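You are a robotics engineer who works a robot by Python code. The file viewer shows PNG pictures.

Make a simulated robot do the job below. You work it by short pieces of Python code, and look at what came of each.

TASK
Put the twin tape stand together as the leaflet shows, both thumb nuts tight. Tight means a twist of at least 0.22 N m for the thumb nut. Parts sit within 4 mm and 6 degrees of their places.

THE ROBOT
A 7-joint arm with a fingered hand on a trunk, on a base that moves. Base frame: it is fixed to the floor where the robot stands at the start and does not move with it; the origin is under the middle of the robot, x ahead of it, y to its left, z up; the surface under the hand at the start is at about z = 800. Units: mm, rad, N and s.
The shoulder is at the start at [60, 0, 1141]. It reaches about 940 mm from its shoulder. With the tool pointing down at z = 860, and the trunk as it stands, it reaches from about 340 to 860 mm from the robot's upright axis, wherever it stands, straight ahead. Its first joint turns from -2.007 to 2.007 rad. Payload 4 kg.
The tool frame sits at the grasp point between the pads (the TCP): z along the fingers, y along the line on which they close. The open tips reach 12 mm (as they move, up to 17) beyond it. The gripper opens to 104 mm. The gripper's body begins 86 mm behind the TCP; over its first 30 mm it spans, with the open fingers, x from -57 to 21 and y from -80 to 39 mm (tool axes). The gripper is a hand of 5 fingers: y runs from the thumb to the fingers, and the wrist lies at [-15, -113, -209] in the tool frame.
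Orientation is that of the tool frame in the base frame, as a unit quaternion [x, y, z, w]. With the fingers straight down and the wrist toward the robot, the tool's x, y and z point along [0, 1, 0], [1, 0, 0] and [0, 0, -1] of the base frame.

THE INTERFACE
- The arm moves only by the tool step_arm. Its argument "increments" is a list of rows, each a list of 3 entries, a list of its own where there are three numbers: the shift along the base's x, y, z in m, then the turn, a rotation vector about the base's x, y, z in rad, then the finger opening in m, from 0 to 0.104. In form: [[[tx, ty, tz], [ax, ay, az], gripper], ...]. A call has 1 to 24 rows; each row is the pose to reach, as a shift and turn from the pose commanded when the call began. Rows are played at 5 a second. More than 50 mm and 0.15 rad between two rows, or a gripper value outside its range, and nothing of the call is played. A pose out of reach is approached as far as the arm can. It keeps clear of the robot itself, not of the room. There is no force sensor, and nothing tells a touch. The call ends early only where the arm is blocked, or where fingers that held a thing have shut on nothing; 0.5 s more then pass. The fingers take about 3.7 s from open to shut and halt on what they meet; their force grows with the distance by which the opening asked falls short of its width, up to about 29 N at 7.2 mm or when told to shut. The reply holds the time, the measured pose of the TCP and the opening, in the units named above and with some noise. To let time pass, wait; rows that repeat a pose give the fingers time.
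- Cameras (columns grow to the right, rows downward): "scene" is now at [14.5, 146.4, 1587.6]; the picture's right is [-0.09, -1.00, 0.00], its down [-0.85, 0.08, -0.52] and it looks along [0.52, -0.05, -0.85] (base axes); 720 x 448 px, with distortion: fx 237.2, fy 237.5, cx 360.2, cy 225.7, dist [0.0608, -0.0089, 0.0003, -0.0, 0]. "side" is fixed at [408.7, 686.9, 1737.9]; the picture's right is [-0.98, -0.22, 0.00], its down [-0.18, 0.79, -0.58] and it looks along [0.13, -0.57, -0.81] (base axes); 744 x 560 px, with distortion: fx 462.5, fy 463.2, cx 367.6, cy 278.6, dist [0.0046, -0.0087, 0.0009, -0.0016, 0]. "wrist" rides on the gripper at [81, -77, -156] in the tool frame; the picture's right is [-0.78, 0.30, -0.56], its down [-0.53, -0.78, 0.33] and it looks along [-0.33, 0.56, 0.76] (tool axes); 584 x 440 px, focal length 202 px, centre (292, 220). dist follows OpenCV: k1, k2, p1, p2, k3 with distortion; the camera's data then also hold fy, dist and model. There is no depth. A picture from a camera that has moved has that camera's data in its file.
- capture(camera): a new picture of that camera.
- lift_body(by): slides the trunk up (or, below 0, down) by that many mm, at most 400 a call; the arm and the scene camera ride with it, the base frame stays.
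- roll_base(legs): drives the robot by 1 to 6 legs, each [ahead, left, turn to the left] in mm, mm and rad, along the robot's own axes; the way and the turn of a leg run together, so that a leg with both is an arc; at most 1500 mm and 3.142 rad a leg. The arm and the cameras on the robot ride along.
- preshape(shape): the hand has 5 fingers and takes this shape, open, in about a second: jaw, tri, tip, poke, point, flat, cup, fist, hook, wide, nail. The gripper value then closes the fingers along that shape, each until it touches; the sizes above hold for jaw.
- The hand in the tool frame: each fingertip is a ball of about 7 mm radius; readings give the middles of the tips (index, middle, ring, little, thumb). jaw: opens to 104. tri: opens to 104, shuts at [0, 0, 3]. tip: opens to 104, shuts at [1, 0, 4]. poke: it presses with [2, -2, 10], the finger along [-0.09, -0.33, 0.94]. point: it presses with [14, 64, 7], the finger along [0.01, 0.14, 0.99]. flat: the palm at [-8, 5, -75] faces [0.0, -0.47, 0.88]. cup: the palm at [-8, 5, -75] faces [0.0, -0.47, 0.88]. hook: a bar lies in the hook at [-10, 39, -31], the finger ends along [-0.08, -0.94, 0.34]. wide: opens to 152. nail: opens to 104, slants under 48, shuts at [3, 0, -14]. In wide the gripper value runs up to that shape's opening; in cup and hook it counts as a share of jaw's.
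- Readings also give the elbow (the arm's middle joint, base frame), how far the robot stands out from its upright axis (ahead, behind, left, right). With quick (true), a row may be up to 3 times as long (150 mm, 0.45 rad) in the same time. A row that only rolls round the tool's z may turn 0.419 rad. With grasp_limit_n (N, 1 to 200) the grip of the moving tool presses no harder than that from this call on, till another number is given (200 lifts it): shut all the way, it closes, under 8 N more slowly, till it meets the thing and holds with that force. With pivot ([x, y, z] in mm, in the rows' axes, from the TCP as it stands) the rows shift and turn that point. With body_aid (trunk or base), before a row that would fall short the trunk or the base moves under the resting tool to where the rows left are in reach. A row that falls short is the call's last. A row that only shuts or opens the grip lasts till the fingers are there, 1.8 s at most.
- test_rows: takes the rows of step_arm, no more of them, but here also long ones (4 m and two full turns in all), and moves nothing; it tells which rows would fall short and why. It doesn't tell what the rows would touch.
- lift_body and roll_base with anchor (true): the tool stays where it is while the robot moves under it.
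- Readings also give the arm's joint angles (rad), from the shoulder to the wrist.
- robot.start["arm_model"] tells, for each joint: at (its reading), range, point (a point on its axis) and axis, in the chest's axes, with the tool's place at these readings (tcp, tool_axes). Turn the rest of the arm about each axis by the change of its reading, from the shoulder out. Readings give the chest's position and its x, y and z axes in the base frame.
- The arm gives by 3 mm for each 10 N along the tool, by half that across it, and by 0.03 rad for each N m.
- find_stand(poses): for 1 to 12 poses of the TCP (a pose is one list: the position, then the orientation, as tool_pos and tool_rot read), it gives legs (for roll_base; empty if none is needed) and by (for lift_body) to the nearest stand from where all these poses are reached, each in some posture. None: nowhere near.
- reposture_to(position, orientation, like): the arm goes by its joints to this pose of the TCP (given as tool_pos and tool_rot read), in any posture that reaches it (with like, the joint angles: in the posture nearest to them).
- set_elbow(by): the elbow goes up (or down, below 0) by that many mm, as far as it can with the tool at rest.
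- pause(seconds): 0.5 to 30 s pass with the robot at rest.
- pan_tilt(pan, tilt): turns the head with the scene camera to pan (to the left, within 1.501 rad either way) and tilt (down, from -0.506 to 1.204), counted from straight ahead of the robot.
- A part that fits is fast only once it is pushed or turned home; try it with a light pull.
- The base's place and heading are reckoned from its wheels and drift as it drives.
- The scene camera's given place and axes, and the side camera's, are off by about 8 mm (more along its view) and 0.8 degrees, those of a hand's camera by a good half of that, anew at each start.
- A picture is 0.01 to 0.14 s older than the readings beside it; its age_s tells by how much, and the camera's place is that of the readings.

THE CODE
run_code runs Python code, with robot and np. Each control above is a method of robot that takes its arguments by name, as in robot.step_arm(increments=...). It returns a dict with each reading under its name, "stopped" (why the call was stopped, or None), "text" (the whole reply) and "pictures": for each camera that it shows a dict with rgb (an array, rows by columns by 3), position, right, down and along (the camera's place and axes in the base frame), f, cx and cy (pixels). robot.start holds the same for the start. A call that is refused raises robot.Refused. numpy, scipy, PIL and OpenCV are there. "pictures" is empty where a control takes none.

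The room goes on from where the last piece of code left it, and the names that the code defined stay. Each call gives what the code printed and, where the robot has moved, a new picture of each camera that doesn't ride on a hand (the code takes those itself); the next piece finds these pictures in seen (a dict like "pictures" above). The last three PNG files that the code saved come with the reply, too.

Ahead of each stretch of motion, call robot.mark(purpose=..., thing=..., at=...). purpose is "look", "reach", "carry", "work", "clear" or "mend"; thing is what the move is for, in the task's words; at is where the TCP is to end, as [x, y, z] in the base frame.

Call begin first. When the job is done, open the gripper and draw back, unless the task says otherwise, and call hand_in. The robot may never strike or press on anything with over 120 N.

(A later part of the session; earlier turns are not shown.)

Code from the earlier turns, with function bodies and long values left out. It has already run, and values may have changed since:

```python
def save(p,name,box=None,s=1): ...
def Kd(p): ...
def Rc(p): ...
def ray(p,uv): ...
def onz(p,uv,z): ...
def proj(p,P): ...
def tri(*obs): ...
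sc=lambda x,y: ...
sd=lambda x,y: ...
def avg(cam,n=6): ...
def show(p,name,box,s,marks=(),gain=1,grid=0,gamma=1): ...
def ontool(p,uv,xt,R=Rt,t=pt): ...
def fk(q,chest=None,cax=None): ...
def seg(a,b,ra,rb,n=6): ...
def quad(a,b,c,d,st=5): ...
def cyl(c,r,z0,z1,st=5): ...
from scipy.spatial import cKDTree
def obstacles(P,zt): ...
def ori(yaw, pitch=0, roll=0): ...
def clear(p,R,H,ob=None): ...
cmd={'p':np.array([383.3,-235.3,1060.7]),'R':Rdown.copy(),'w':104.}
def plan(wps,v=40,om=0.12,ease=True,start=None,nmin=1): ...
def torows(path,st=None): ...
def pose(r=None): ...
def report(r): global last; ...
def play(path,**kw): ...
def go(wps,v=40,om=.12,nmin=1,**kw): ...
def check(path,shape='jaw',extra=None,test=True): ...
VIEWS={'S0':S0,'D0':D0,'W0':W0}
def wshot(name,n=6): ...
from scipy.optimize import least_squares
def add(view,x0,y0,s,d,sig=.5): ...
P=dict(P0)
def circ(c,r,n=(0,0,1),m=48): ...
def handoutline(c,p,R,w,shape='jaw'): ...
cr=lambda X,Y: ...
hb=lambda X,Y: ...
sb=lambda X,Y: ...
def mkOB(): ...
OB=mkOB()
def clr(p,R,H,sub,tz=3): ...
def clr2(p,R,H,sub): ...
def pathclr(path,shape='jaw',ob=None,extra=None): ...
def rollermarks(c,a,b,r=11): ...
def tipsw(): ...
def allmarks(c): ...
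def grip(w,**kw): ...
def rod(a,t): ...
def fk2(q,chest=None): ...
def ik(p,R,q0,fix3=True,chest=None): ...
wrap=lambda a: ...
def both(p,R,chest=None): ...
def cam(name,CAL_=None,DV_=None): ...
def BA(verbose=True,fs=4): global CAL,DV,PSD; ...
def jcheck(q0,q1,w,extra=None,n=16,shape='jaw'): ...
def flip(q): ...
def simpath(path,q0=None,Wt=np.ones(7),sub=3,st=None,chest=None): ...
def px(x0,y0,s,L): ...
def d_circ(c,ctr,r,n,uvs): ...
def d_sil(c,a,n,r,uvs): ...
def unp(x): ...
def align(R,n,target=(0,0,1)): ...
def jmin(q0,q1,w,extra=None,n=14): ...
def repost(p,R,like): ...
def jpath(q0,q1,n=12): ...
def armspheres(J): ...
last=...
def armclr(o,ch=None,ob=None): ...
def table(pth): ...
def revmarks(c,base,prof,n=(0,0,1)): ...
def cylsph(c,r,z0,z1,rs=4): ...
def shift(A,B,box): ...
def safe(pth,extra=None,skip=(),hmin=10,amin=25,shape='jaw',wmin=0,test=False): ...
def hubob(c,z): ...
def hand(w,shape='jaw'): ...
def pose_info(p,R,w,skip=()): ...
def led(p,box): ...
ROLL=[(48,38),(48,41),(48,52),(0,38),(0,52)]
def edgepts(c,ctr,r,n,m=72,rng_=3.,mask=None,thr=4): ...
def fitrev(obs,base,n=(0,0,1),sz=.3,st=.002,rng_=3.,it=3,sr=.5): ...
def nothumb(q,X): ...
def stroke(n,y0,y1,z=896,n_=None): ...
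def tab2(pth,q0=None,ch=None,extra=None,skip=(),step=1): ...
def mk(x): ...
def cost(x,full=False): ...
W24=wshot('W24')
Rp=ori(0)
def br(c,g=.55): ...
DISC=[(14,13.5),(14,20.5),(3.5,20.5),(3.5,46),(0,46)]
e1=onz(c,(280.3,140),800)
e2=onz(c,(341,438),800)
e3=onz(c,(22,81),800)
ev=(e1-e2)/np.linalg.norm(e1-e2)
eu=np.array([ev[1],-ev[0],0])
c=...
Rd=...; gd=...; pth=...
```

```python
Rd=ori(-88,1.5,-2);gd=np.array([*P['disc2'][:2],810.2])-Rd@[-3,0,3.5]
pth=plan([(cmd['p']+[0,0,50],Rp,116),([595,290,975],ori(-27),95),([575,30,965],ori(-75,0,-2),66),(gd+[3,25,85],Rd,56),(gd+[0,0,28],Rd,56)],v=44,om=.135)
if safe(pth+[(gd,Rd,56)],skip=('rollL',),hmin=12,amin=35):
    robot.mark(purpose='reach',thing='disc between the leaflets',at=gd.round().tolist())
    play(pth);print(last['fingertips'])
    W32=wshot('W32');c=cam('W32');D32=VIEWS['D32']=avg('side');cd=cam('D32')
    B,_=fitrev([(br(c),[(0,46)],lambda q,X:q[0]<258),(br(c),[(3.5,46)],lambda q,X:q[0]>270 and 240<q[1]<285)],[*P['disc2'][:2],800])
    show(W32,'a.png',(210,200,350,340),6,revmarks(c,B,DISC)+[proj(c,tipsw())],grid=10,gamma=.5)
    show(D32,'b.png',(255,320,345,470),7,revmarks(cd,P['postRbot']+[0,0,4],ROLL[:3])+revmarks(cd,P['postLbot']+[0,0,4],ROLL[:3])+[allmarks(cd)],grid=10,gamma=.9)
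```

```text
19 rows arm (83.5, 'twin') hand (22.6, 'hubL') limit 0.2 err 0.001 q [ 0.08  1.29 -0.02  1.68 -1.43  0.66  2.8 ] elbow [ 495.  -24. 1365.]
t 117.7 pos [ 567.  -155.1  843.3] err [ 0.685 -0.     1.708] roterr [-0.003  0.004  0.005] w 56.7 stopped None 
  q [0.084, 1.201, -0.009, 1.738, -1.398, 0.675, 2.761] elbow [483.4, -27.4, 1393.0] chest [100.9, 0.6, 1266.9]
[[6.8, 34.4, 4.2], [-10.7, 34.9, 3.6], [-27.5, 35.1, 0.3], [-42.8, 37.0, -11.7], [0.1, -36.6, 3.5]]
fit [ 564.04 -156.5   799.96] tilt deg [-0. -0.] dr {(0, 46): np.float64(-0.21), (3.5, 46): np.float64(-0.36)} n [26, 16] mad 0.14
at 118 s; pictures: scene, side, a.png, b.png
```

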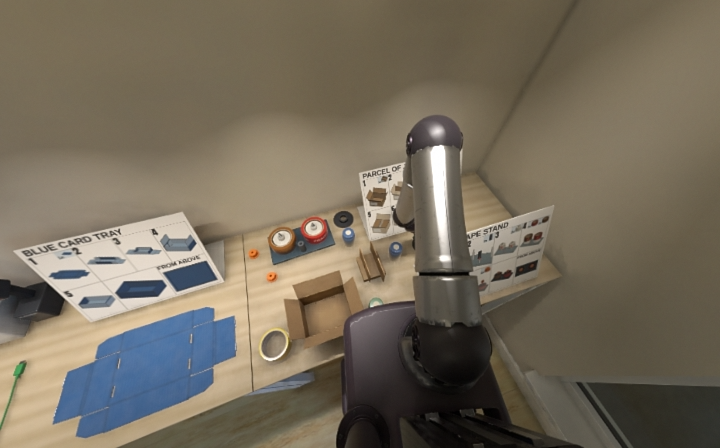

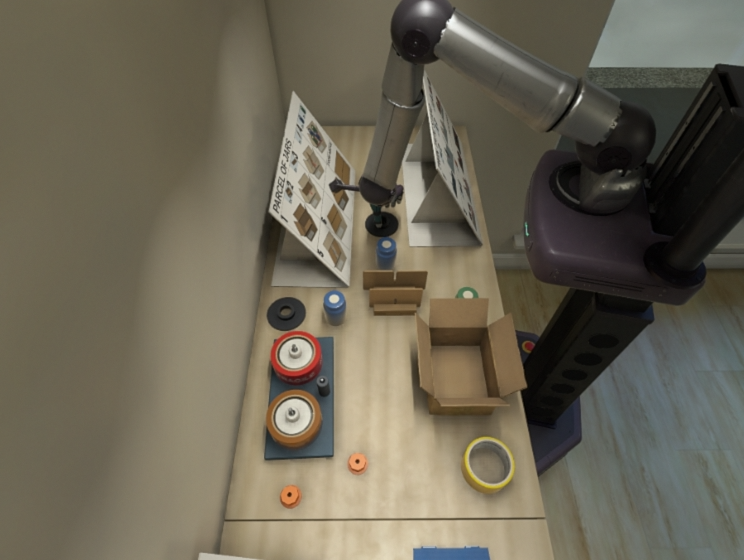

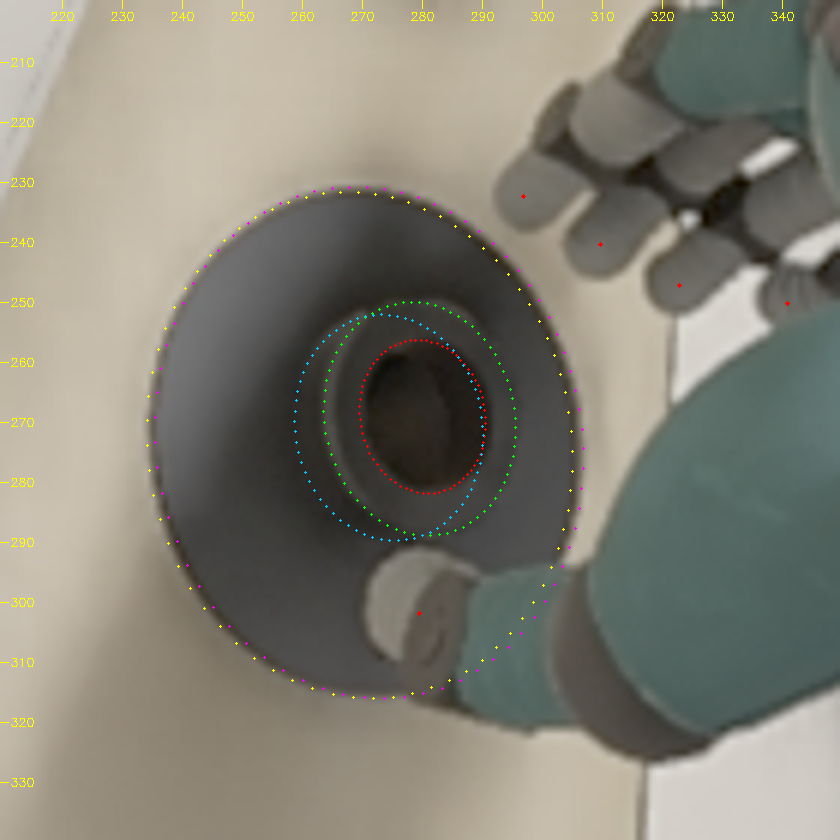

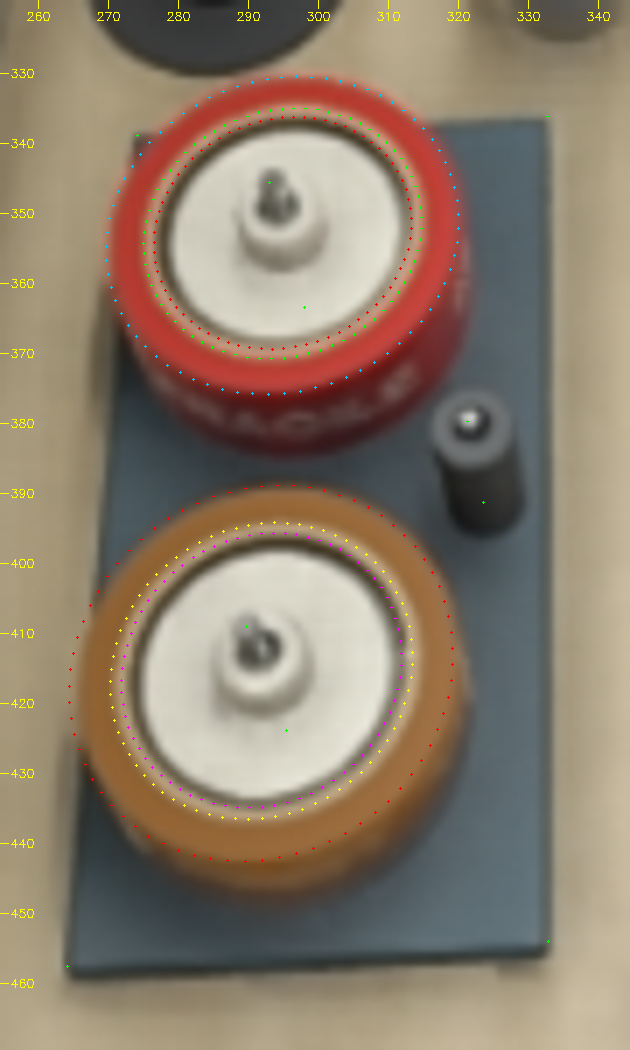

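```python
gd=np.array([*B[:2],810.2])-Rd@[-3,0,3.5];e=pose()[0]-cmd['p'];e[2]*=.6
go([(gd-e,Rd,52)],v=12)
grip(31,grasp_limit_n=10)
W33=wshot('W33');c=cam('W33')
def discfit(c,B0,**kw): return fitrev([(br(c),[(0,45.8)],lambda q,X:q[0]<275 and q[1]<300),(br(c),[(3.5,45.7)],lambda q,X:280<q[0]<297 and q[1]<240),(br(c,.4),[(14,13.3)],lambda q,X:q[1]<279)],B0,**kw)
B,N=discfit(c,B,rng_=2)
p_,R_=pose();db_=R_.T@(B-p_);dn_=R_.T@[0,0,1.];print(db_)
show(W33,'a.png',(220,195,360,335),6,revmarks(c,B,DISC)+[proj(c,tipsw())],grid=10,gamma=.45)
exd=np.vstack([cylsph(db_,46,db_[2]-8,db_[2]),cylsph(db_,30,db_[2]-8,db_[2])])
Rp=ori(-36,1.5,-2);gp=np.array([*P['postRtop'][:2],867.3])-Rp@db_
pth=plan([(cmd['p']+[2,4,50],Rd),([575,-95,945],Rd),([600,110,965],ori(-64,1.5,-2)),(gp+[-3,-12,58],Rp),(gp+[0,0,24],Rp)],v=40,om=.13)
ok=safe(pth,extra=exd,wmin=41,hmin=6)
```

```text
t 119.1 pos [ 565.3 -156.5  816.3] err [-1.17  -0.203  3.733] roterr [ 0.003 -0.     0.001] w 51.5 stopped None 
  q [0.094, 1.279, -0.003, 1.686, -1.435, 0.67, 2.8] elbow [491.0, -33.8, 1371.5] chest [98.9, 1.4, 1267.7]
t 120.7 pos [ 565.5 -156.4  815.8] err [-0.97  -0.103  3.233] roterr [ 0.005 -0.     0.003] w 36.5 stopped None 
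  q [0.094, 1.279, -0.003, 1.686, -1.436, 0.67, 2.801] elbow [490.7, -32.0, 1368.7] chest [99.0, 1.5, 1267.6]
  tips [[5.9, 23.9, 4.0], [-11.1, 25.8, 4.1], [-27.2, 19.3, 0.4], [-42.4, 22.2, -11.8], [-0.9, -25.2, 2.1]]
fit [ 561.02 -158.86  800.  ] tilt deg [0.1 0. ] dr {(0, 45.8): np.float64(0.9), (3.5, 45.7): np.float64(-0.37), (14, 13.3): np.float64(0.07)} n [23, 6, 70] mad 0.37
[-4.028  1.952 15.992]
17 rows arm (86.4, 'twin') hand (14.3, 'hubR') limit 0.23 err 0.001 q [-0.51  1.24  0.37  1.29 -1.36  1.02  2.24] elbow [ 447.  164. 1381.]
at 121 s; pictures: scene, side, a.png
```

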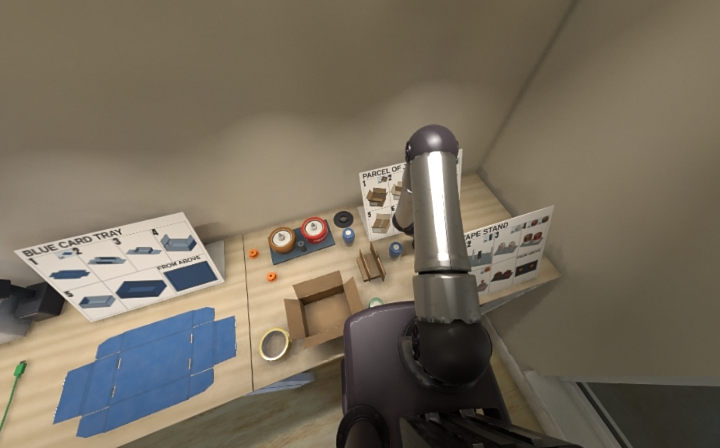

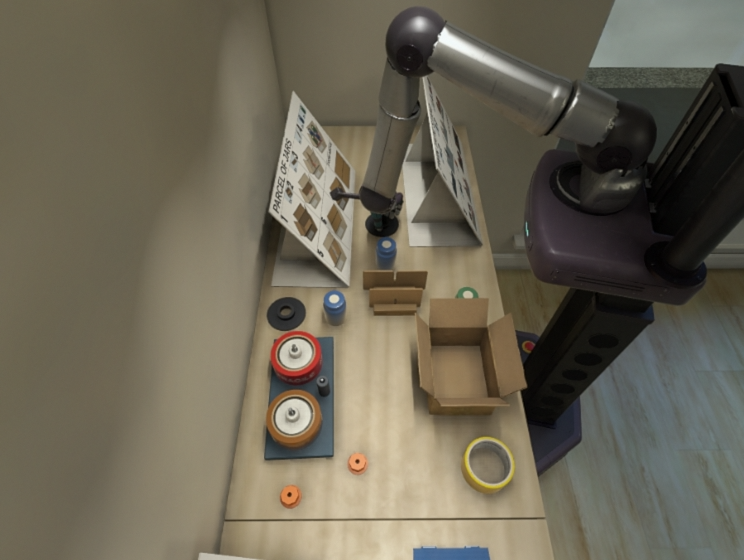

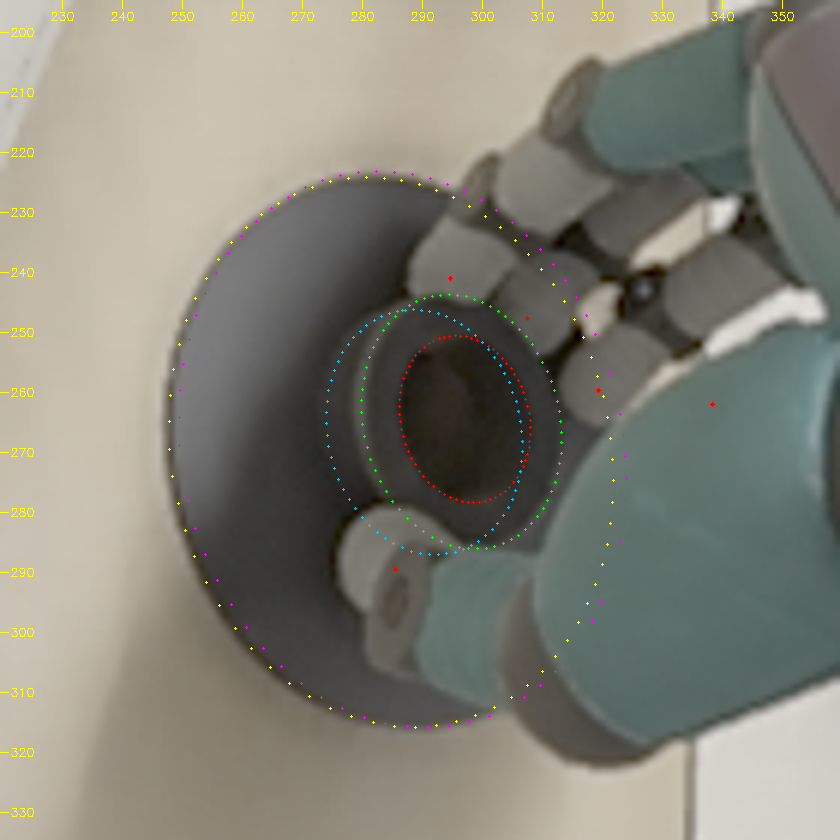

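```python
robot.mark(purpose='carry',thing='disc onto the right hub',at=gp.round().tolist())
play([(cmd['p']+[0,0,8],Rd,cmd['w'])]+pth);print(last['fingertips'])
W34=wshot('W34');c=cam('W34');D34=VIEWS['D34']=avg('side');cd=cam('D34')
p_,R_=pose();B0=p_+R_@db_
B,N=discfit(c,B0,sz=1.5,st=.05,rng_=3);print(B0,P['postRtop'])
Bh,_=fitrev([(c,[(48,51.7)],lambda q,X:q[0]<255)],P['postRbot']+[0,0,4],rng_=2)
show(W34,'a.png',(200,180,370,350),6,revmarks(c,B,DISC,N)+revmarks(c,P['postRbot'],[(66,6.2),(83.5,3.9),(52,51.7)])+[allmarks(c)],grid=10,gamma=.5)
show(D34,'b.png',(255,310,335,390),10,revmarks(cd,B,DISC,N),grid=10,gamma=.7)
```

```text
t 125.4 pos [654.5 300.3 905.9] err [-1.59   1.532 -1.185] roterr [-0.005 -0.002 -0.   ] w 34.4 stopped None 
  q [-0.517, 1.232, 0.363, 1.307, -1.354, 1.018, 2.244] elbow [446.3, 165.6, 1382.7] chest [100.4, 1.9, 1266.3]
[[5.9, 23.9, 4.0], [-11.1, 25.8, 4.1], [-26.7, 18.6, -0.4], [-42.4, 22.2, -11.8], [-1.5, -26.1, 2.7]]
fit [652.7  295.26 890.48] tilt deg [-2.8 -0.6] dr {(0, 45.8): np.float64(2.63), (3.5, 45.7): np.float64(-0.64), (14, 13.3): np.float64(-0.8)} n [17, 6, 66] mad 0.43
[653.746 295.127 890.137] [655.314 293.668 898.249]
fit [654.52 294.37 819.78] tilt deg [0. 0.] dr {(48, 51.7): np.float64(-0.05)} n [22] mad 0.28
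at 125 s; pictures: scene, side, a.png, b.png
```

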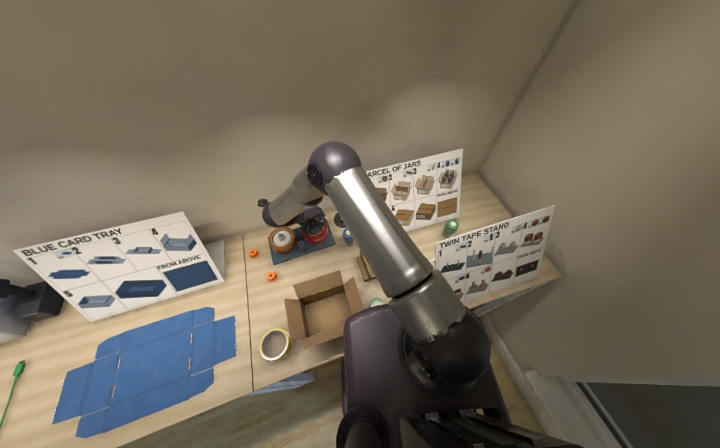

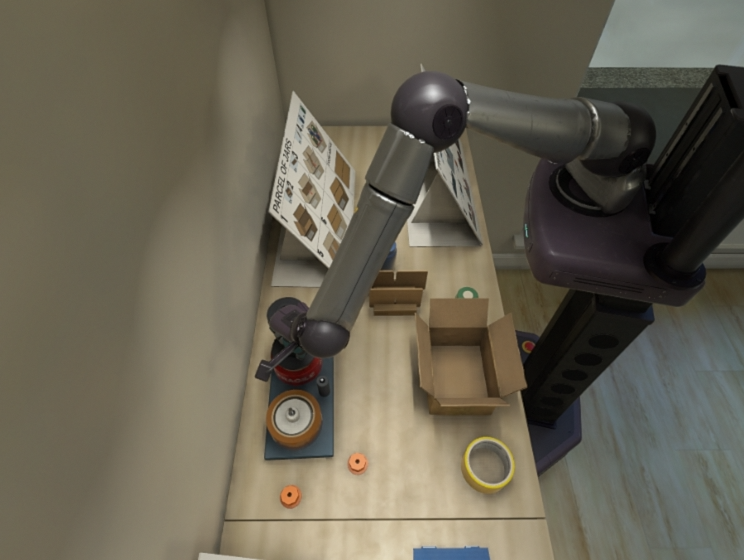

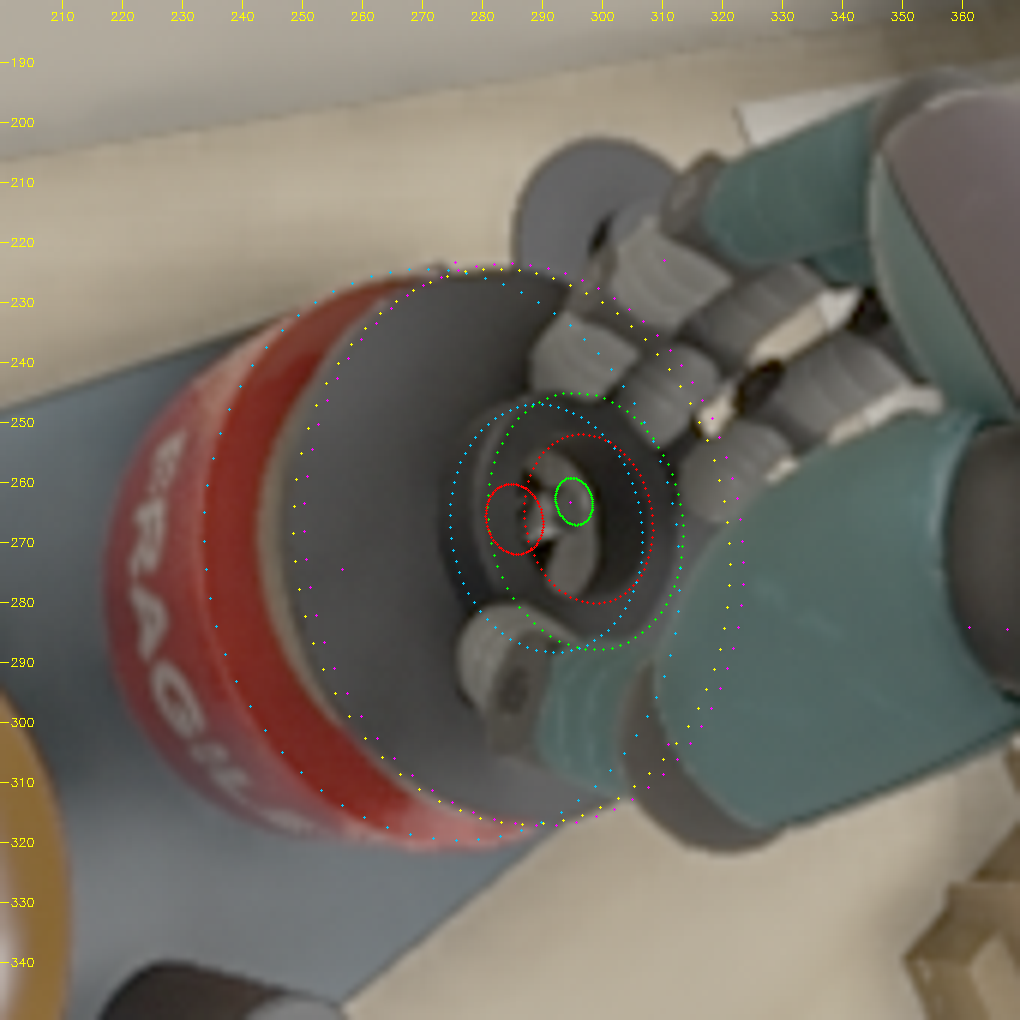

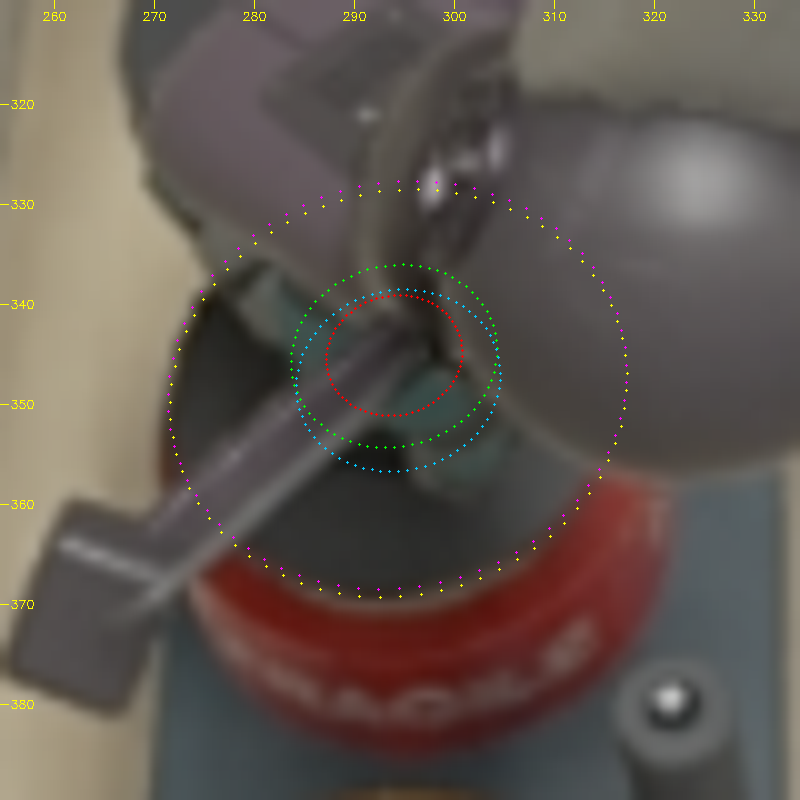

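```python
def discfit2(c,cd,B0,mk_,**kw): return fitrev([(br(c),[(0,46.1)],lambda q,X:q[0]<285),(br(c),[(3.5,46)],lambda q,X:278<q[0]<294 and q[1]<240),(br(c,.4),[(14,13.3)],lambda q,X:q[1]<279),(br(cd),[(0.1,46.1)],mk_)],B0,**kw)
B,N=discfit2(c,cd,B0,lambda q,X:q[1]>357 and q[0]>280,sz=1.5,st=.05,rng_=2.5,sr=.05,it=4)
show(W34,'a.png',(230,210,340,330),8,revmarks(c,B,DISC+[(0,13.5)],N)+revmarks(c,P['postRbot'],[(83.5,3.9)]),grid=10,gamma=.4)
```

```text
fit [652.24 298.95 893.59] tilt deg [ 0.  -0.2] dr {(0, 46.1): np.float64(0.02), (0.1, 46.1): np.float64(0.01), (3.5, 46): np.float64(-0.01), (14, 13.3): np.float64(-0.16)} n [25, 5, 61, 20] mad 0.63
at 125 s; pictures: a.png
```

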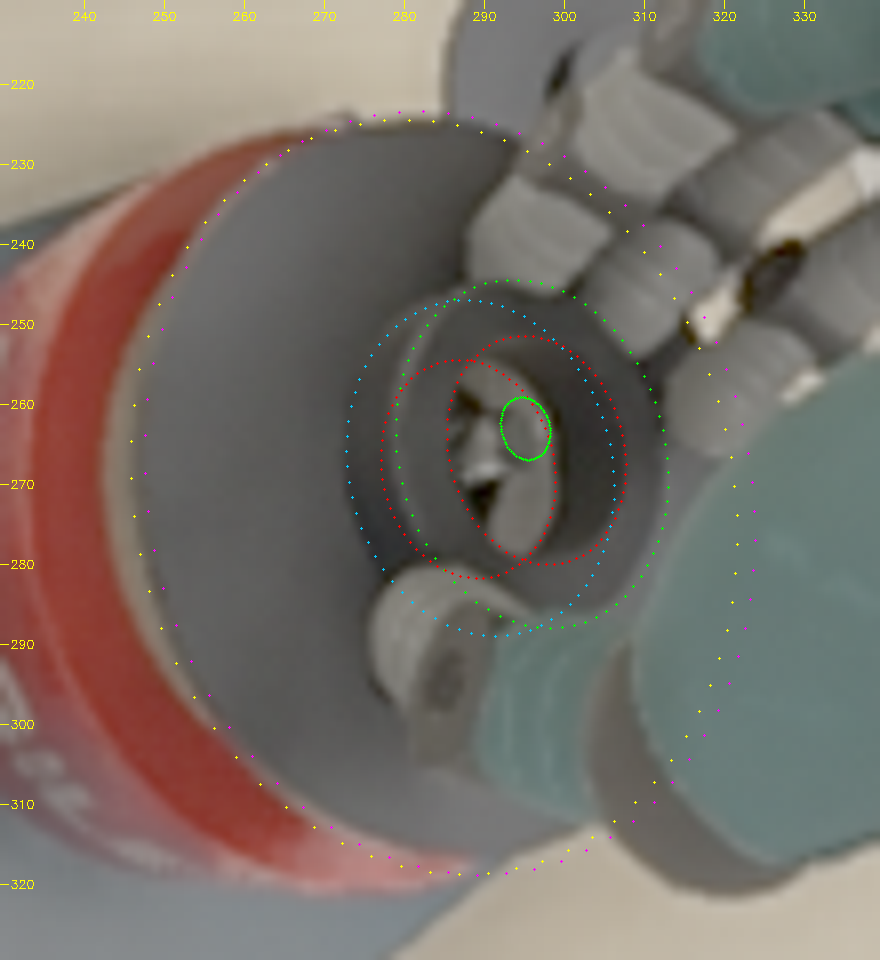

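```python
def discfit3(c,B0,**kw): return fitrev([(br(c),[(0,46.1)],lambda q,X:q[0]<285),(br(c),[(3.5,46)],lambda q,X:278<q[0]<294 and q[1]<240),(br(c,.4),[(0,13.3)],lambda q,X:q[0]>291 and q[1]<279)],B0,**kw)
for st_ in(.002,.03):
    B,N=discfit3(c,B0,sz=.3,st=st_,rng_=2,sr=.05,it=4)
show(W34,'a.png',(230,210,340,330),8,revmarks(c,B,DISC+[(0,13.3)],N)+revmarks(c,P['postRbot'],[(83.5,3.9),(66,6.2)]),grid=10,gamma=.4)
```

```text
fit [653.12 297.46 891.95] tilt deg [0.  0.1] dr {(0, 13.3): np.float64(0.16), (0, 46.1): np.float64(0.03), (3.5, 46): np.float64(-0.01)} n [30, 5, 26] mad 0.8
fit [653.31 296.3  890.27] tilt deg [0.8 5.8] dr {(0, 13.3): np.float64(0.02), (0, 46.1): np.float64(0.02), (3.5, 46): np.float64(-0.01)} n [25, 5, 27] mad 0.52
at 125 s; pictures: a.png
```

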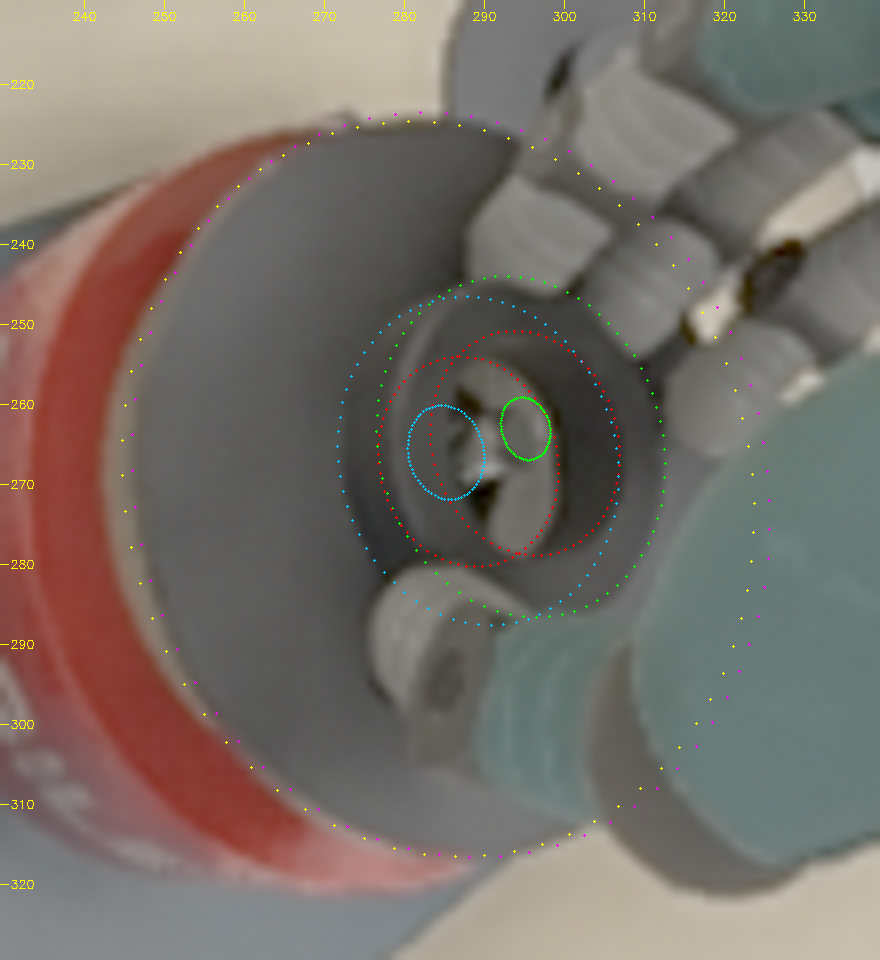

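```python
def manfit(c,E,B0,sz=.4,st=.02):
    def un(x): N=np.array([x[3],x[4],1.]);return np.array(B0)+x[:3],N/np.linalg.norm(N)
    def res(x):
        B,N=un(x);return np.concatenate([d_circ(c,B+h*N,r_,N,np.array(e))/.4 for h,r_,e in E]+[[x[2]/sz],x[3:]/st])
    s=least_squares(res,np.zeros(5),x_scale=[1,1,1,.02,.02]);B,N=un(s.x);print(B.round(2),np.degrees(N[:2]).round(1),(s.fun*.4).round(1));return B,N
f_=lambda L:px(230,210,8,L)
B,N=manfit(c,[(0,46,f_([(135,440),(150,560),(205,690),(300,795),(410,845),(165,310),(230,205)])),(3.5,46,f_([(420,121),(480,128)])),(0,13.3,f_([(490,360),(530,385),(555,450),(557,500),(530,553)]))],B0)
show(W34,'a.png',(230,210,340,330),8,revmarks(c,B,DISC+[(0,13.3)],N)+revmarks(c,P['postRbot'],[(83.5,3.9),(66,6.2)]),grid=10,gamma=.4)
```

```text
[652.93 295.31 890.  ] [1.6 2. ] [ 0.5  0.2  0.1  0.  -0.5 -0.1 -0.1 -0.5 -0.5  0.5  0.7 -0.2 -0.   0.3 -0.1  0.6  0.7]
at 125 s; pictures: a.png
```

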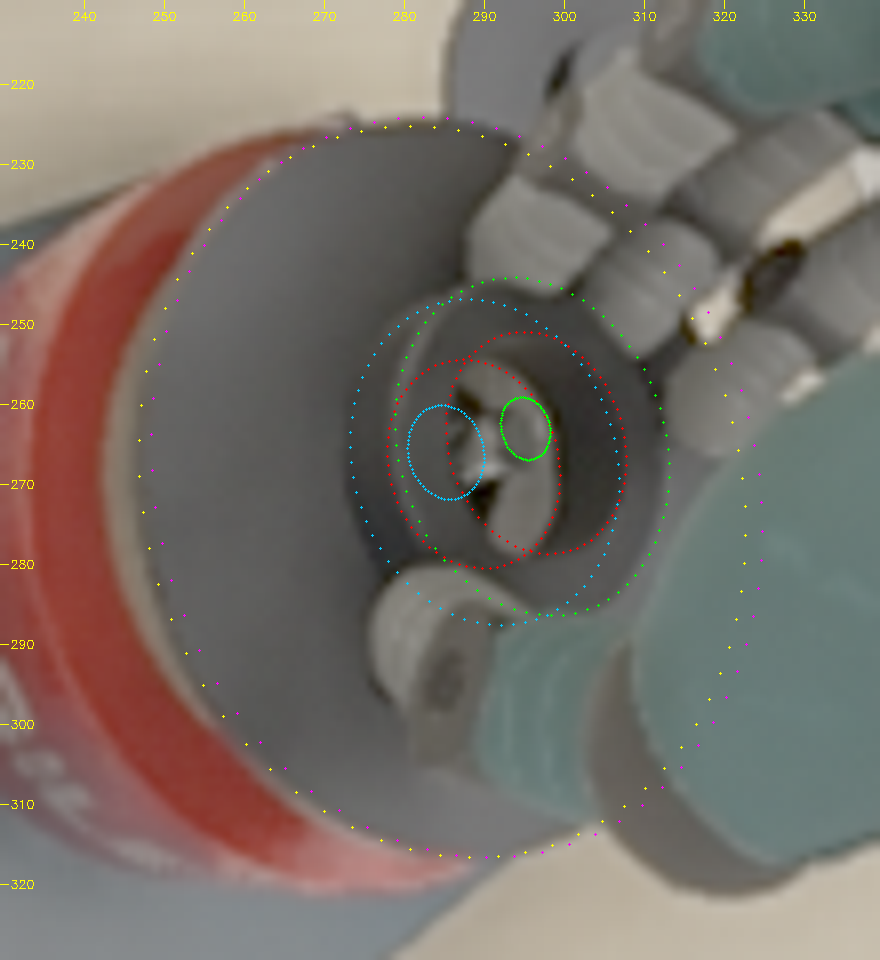

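```python
d=np.array([2.1,-1.4,0]);z0=pose()[0][2]
go([(cmd['p']+d+[0,0,-4],Rp),(cmd['p']+d+[0,0,-16],Rp)],v=6)
if (pose()[0]-cmd['p'])[2]<2.5:
    go([(cmd['p']+[0,0,-8],Rp)],v=6)
    print('went down',z0-pose()[0][2])
    if z0-pose()[0][2]>20:
        robot.mark(purpose='clear',thing='right disc',at=(cmd['p']+[0,0,40]).round().tolist());grip(52)
W35=wshot('W35');c=cam('W35')
show(W35,'a.png',(220,200,350,330),7,revmarks(c,P['postRbot']+[0,0,52],DISC)+revmarks(c,P['postRbot'],[(83.5,3.9),(66,6.2)]),grid=10,gamma=.45)
```

```text
t 126.7 pos [656.8 297.5 891.4] err [-1.39   0.132  0.315] roterr [-0.003 -0.001 -0.   ] w 34.4 stopped None 
  q [-0.522, 1.269, 0.349, 1.283, -1.363, 1.0, 2.255] elbow [446.7, 166.2, 1368.1] chest [100.4, 1.8, 1266.4]
t 127.6 pos [657.1 298.8 885.5] err [-1.09   1.432  2.415] roterr [-0.002  0.002 -0.   ] w 34.4 stopped None 
  q [-0.525, 1.283, 0.344, 1.272, -1.367, 0.995, 2.26] elbow [447.2, 166.5, 1365.6] chest [100.2, 1.7, 1266.4]
went down 20.399999999999977
t 128.8 pos [657.6 298.6 885.1] err [-0.59   1.232  2.015] roterr [-0.001  0.    -0.   ] w 54.1 stopped None 
  q [-0.525, 1.285, 0.344, 1.271, -1.365, 0.993, 2.258] elbow [451.6, 169.5, 1366.6] chest [100.2, 1.6, 1266.4]
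  tips [[5.7, 32.8, 3.5], [-10.1, 33.1, 3.5], [-27.0, 32.9, -0.1], [-43.1, 34.7, -11.4], [0.2, -36.3, 3.0]]
at 129 s; pictures: scene, side, a.png
```

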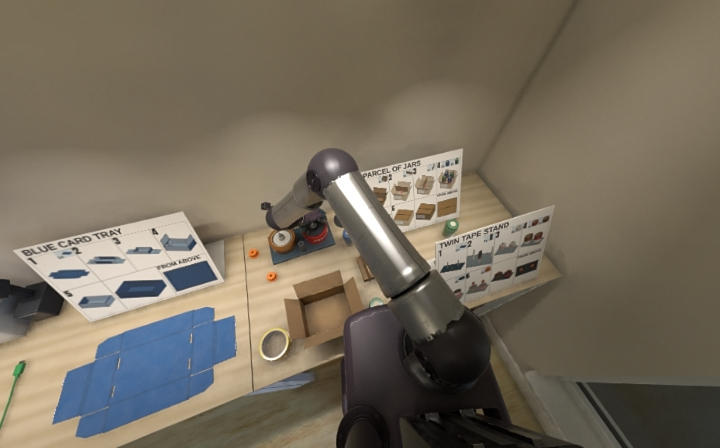

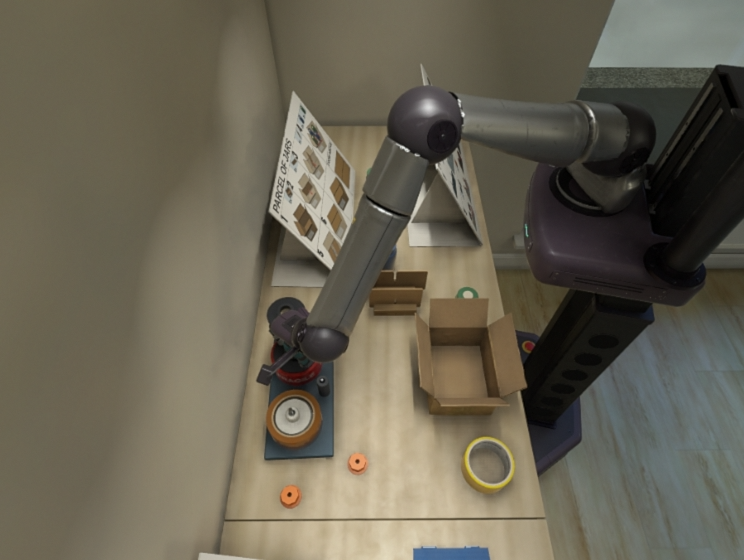

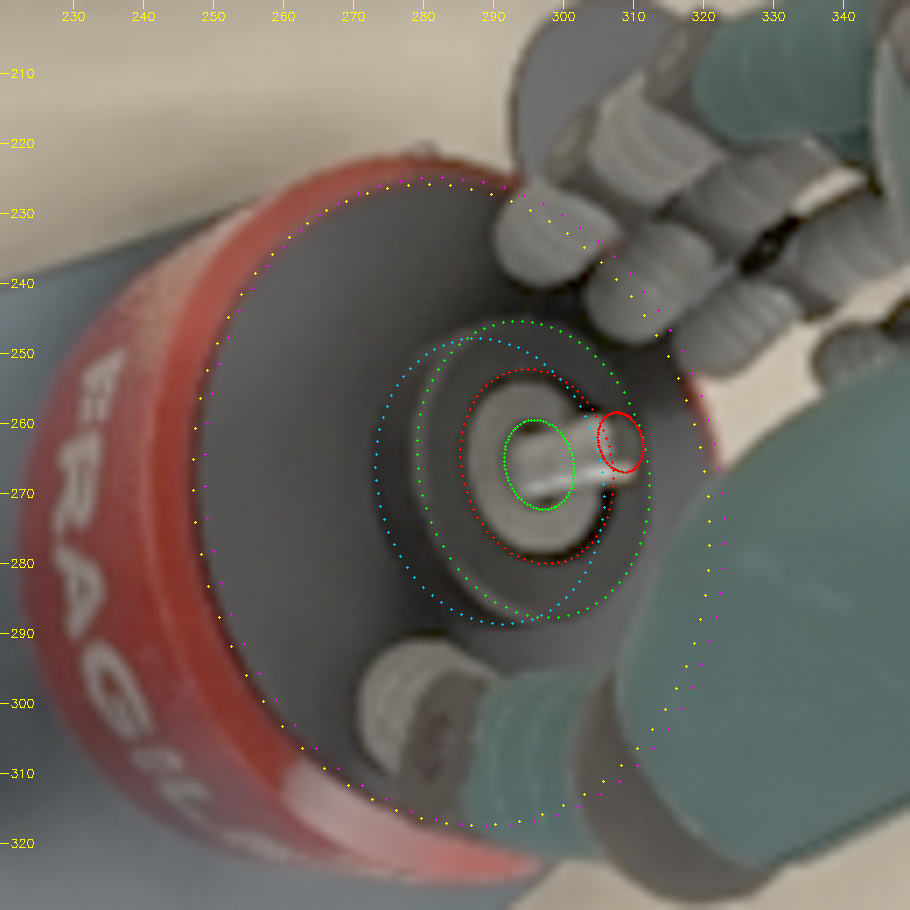

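```python
Rd=Rp;gd=np.array([*P['disc1'][:2],811.5])-Rd@[-3,0,3.5]
pth=plan([(cmd['p']+[0,0,38],Rp,54),(gd+[-22,35,108],Rd,54),(gd+[0,0,28],Rd,54)],v=30)
if safe(pth+[(gd,Rd,54)],skip=('rollR','hubR'),hmin=10,amin=35):
    robot.mark(purpose='reach',thing='disc by the wall',at=gd.round().tolist())
    play(pth);print(last['fingertips'])
    W36=wshot('W36');c=cam('W36')
    B,_=fitrev([(br(c),[(0,46)],lambda q,X:q[0]<258),(br(c),[(3.5,46)],lambda q,X:q[0]>270 and 225<q[1]<285)],[*P['disc1'][:2],800])
    show(W36,'a.png',(0,0,584,440),2,revmarks(c,B,DISC)+[allmarks(c)],grid=20,gamma=.5)
```

```text
11 rows arm (89.6, 'postRtop') hand (10.6, 'postRtop') limit 0.76 err 0.0 q [-0.33  1.43  0.23  1.2  -1.51  0.77  2.23] elbow [ 487.  113. 1317.]
t 131.4 pos [726.9 173.6 842.8] err [-1.16  -0.378 -0.092] roterr [-0.006  0.005  0.002] w 54.1 stopped None 
  q [-0.325, 1.349, 0.23, 1.26, -1.482, 0.782, 2.21] elbow [483.6, 107.6, 1343.7] chest [101.0, 3.0, 1267.3]
[[5.7, 32.8, 3.5], [-10.1, 33.1, 3.5], [-27.1, 34.2, 0.4], [-43.5, 37.7, -12.4], [0.5, -35.3, 3.7]]
fit [726.62 171.38 799.97] tilt deg [-0.  0.] dr {(0, 46): np.float64(-0.29), (3.5, 46): np.float64(-0.08)} n [26, 23] mad 0.12
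at 131 s; pictures: scene, side, a.png
```

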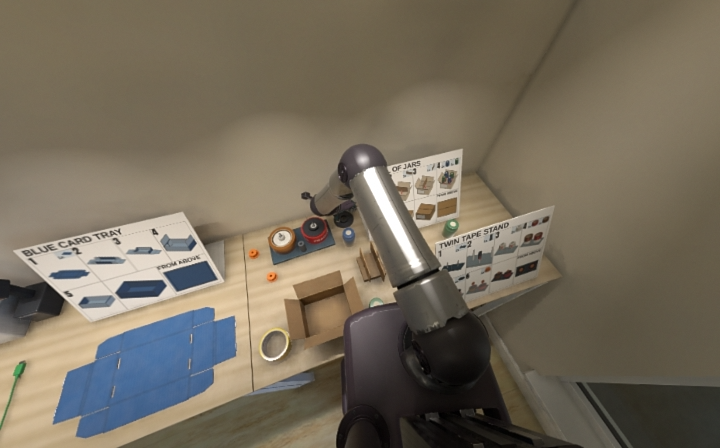

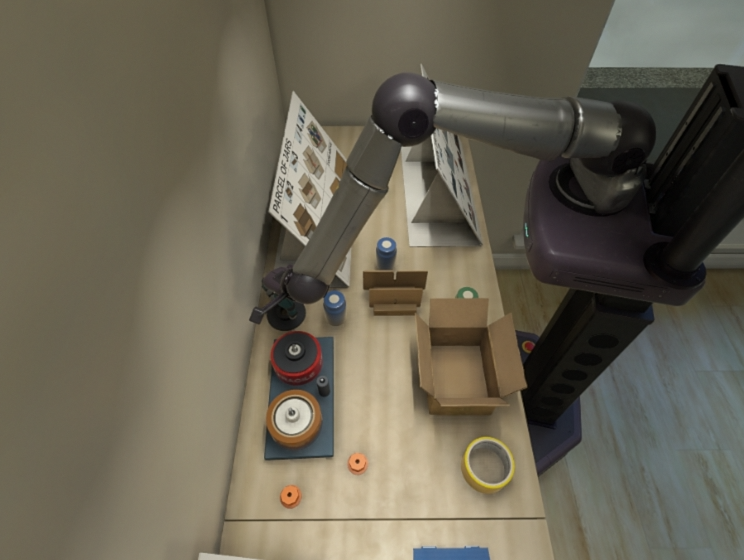

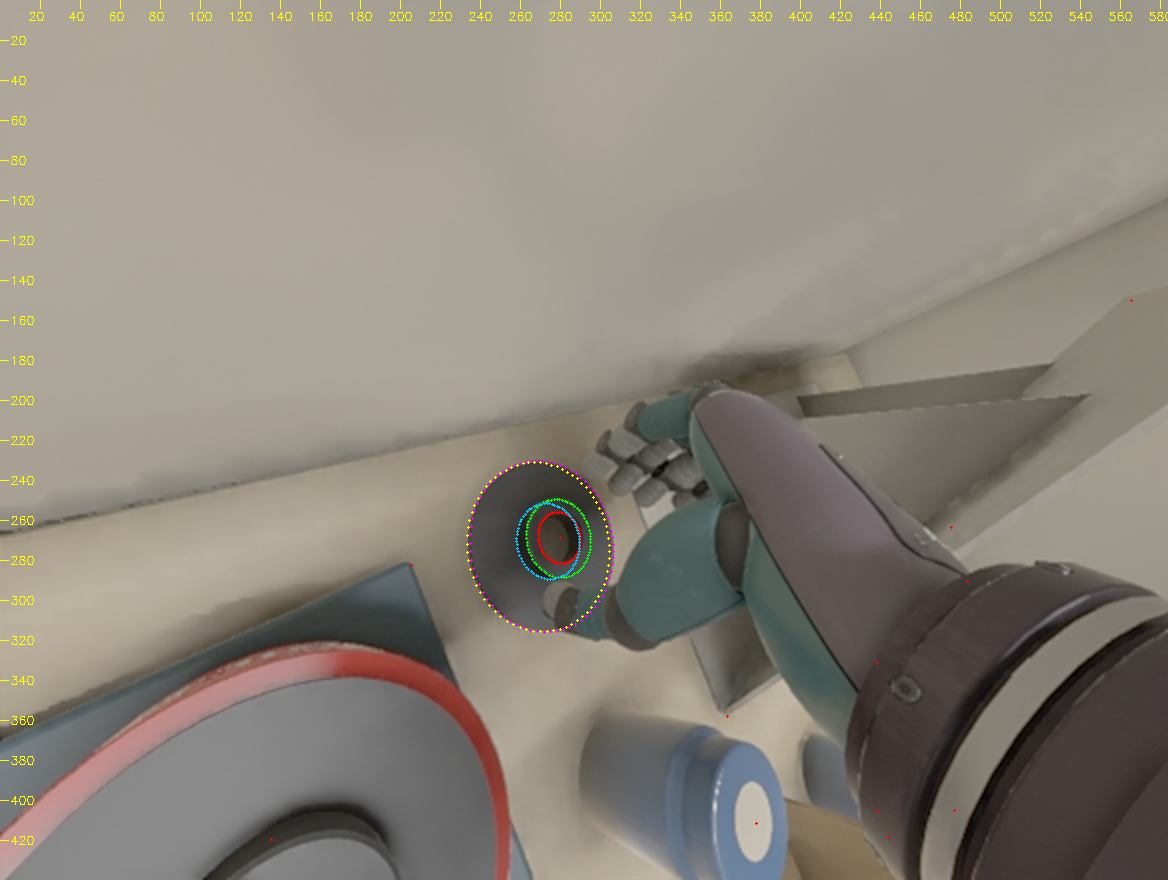

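```python
gd=np.array([*B[:2],811])-Rd@[-3.5,0.5,3.5];e=pose()[0]-cmd['p'];e[2]=.5
go([(gd-e,Rd,50)],v=12)
grip(31,grasp_limit_n=10)
W37=wshot('W37');c=cam('W37')
B,N=discfit3(c,B,rng_=2.5,sr=.1)
p_,R_=pose();db_=R_.T@(B-p_);print(db_)
OB['discR']=cKDTree(np.vstack([circ([*P['postRtop'][:2],872],r_) for r_ in(30,38,46)]+[circ([*P['postRtop'][:2],882],20)]))
Rp=ori(-5,1.5,-2);gp=np.array([619.5,421.2,867.3])-Rp@db_
pth=plan([(cmd['p']+[-4,0,55],Rd),([700,200,935],ori(-32,1.5,-2)),([655,310,955],ori(-18,1.5,-2)),(gp+[3,-12,56],Rp),(gp+[0,0,24],Rp)],v=36,om=.13)
if safe(pth,extra=exd,wmin=41,hmin=6) and 30<last['width']<44 and np.linalg.norm(db_-[-4,1,16])<4:
    robot.mark(purpose='carry',thing='disc onto the left hub',at=gp.round().tolist())
    play([(cmd['p']+[0,0,8],Rd,cmd['w'])]+pth);print(last['fingertips'])
    W38=wshot('W38');c=cam('W38');D38=VIEWS['D38']=avg('side');cd=cam('D38')
    p_,R_=pose();B0=p_+R_@db_;print(B0,P['postLtop'])
    show(W38,'a.png',(230,210,340,330),8,revmarks(c,B0,DISC+[(0,13.3)])+revmarks(c,P['postLbot'],[(83.5,3.9),(66,6.2),(52,51.2)]),grid=10,gamma=.4)
    show(D38,'b.png',(250,370,330,450),10,revmarks(cd,B0,DISC),grid=10,gamma=.6)
```

```text
t 132.5 pos [729.5 175.4 816.5] err [0.073 0.371 2.639] roterr [-0.005  0.003  0.002] w 50.7 stopped None 
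  q [-0.326, 1.426, 0.234, 1.19, -1.503, 0.778, 2.215] elbow [483.8, 109.9, 1317.7] chest [100.3, 1.4, 1268.1]
t 134.2 pos [730.  175.9 816.2] err [0.573 0.871 2.339] roterr [0.002 0.002 0.002] w 35.9 stopped None 
  q [-0.325, 1.426, 0.236, 1.189, -1.503, 0.777, 2.213] elbow [484.5, 111.0, 1318.6] chest [100.3, 1.4, 1268.0]
  tips [[5.9, 24.5, 4.6], [-12.1, 27.2, 4.3], [-27.7, 20.1, 0.3], [-43.7, 21.7, -12.5], [-0.2, -24.4, 1.8]]
fit [728.34 169.68 800.25] tilt deg [0.  0.1] dr {(0, 13.3): np.float64(0.15), (0, 46.1): np.float64(0.19), (3.5, 46): np.float64(-0.02)} n [33, 6, 26] mad 0.51
[-5.465  1.934 16.195]
13 rows arm (103.0, 'wall') hand (13.6, 'postLtop') limit 0.79 err 0.0 q [-0.66  1.27  0.41  1.25 -1.54  0.85  2.01] elbow [ 424.  206. 1372.]
t 137.6 pos [615.9 427.7 906.4] err [-1.777  0.292 -0.838] roterr [-0.008  0.001  0.   ] w 33.9 stopped None 
  q [-0.66, 1.265, 0.41, 1.251, -1.539, 0.86, 2.007] elbow [421.0, 201.7, 1370.9] chest [100.2, 2.2, 1267.0]
[[5.9, 24.5, 4.6], [-10.7, 26.0, 4.6], [-26.7, 19.3, -0.3], [-42.8, 21.5, -12.0], [-0.7, -24.0, 2.8]]
[617.711 421.369 890.509] [620.263 420.591 898.231]
at 138 s; pictures: scene, side, a.png, b.png
```

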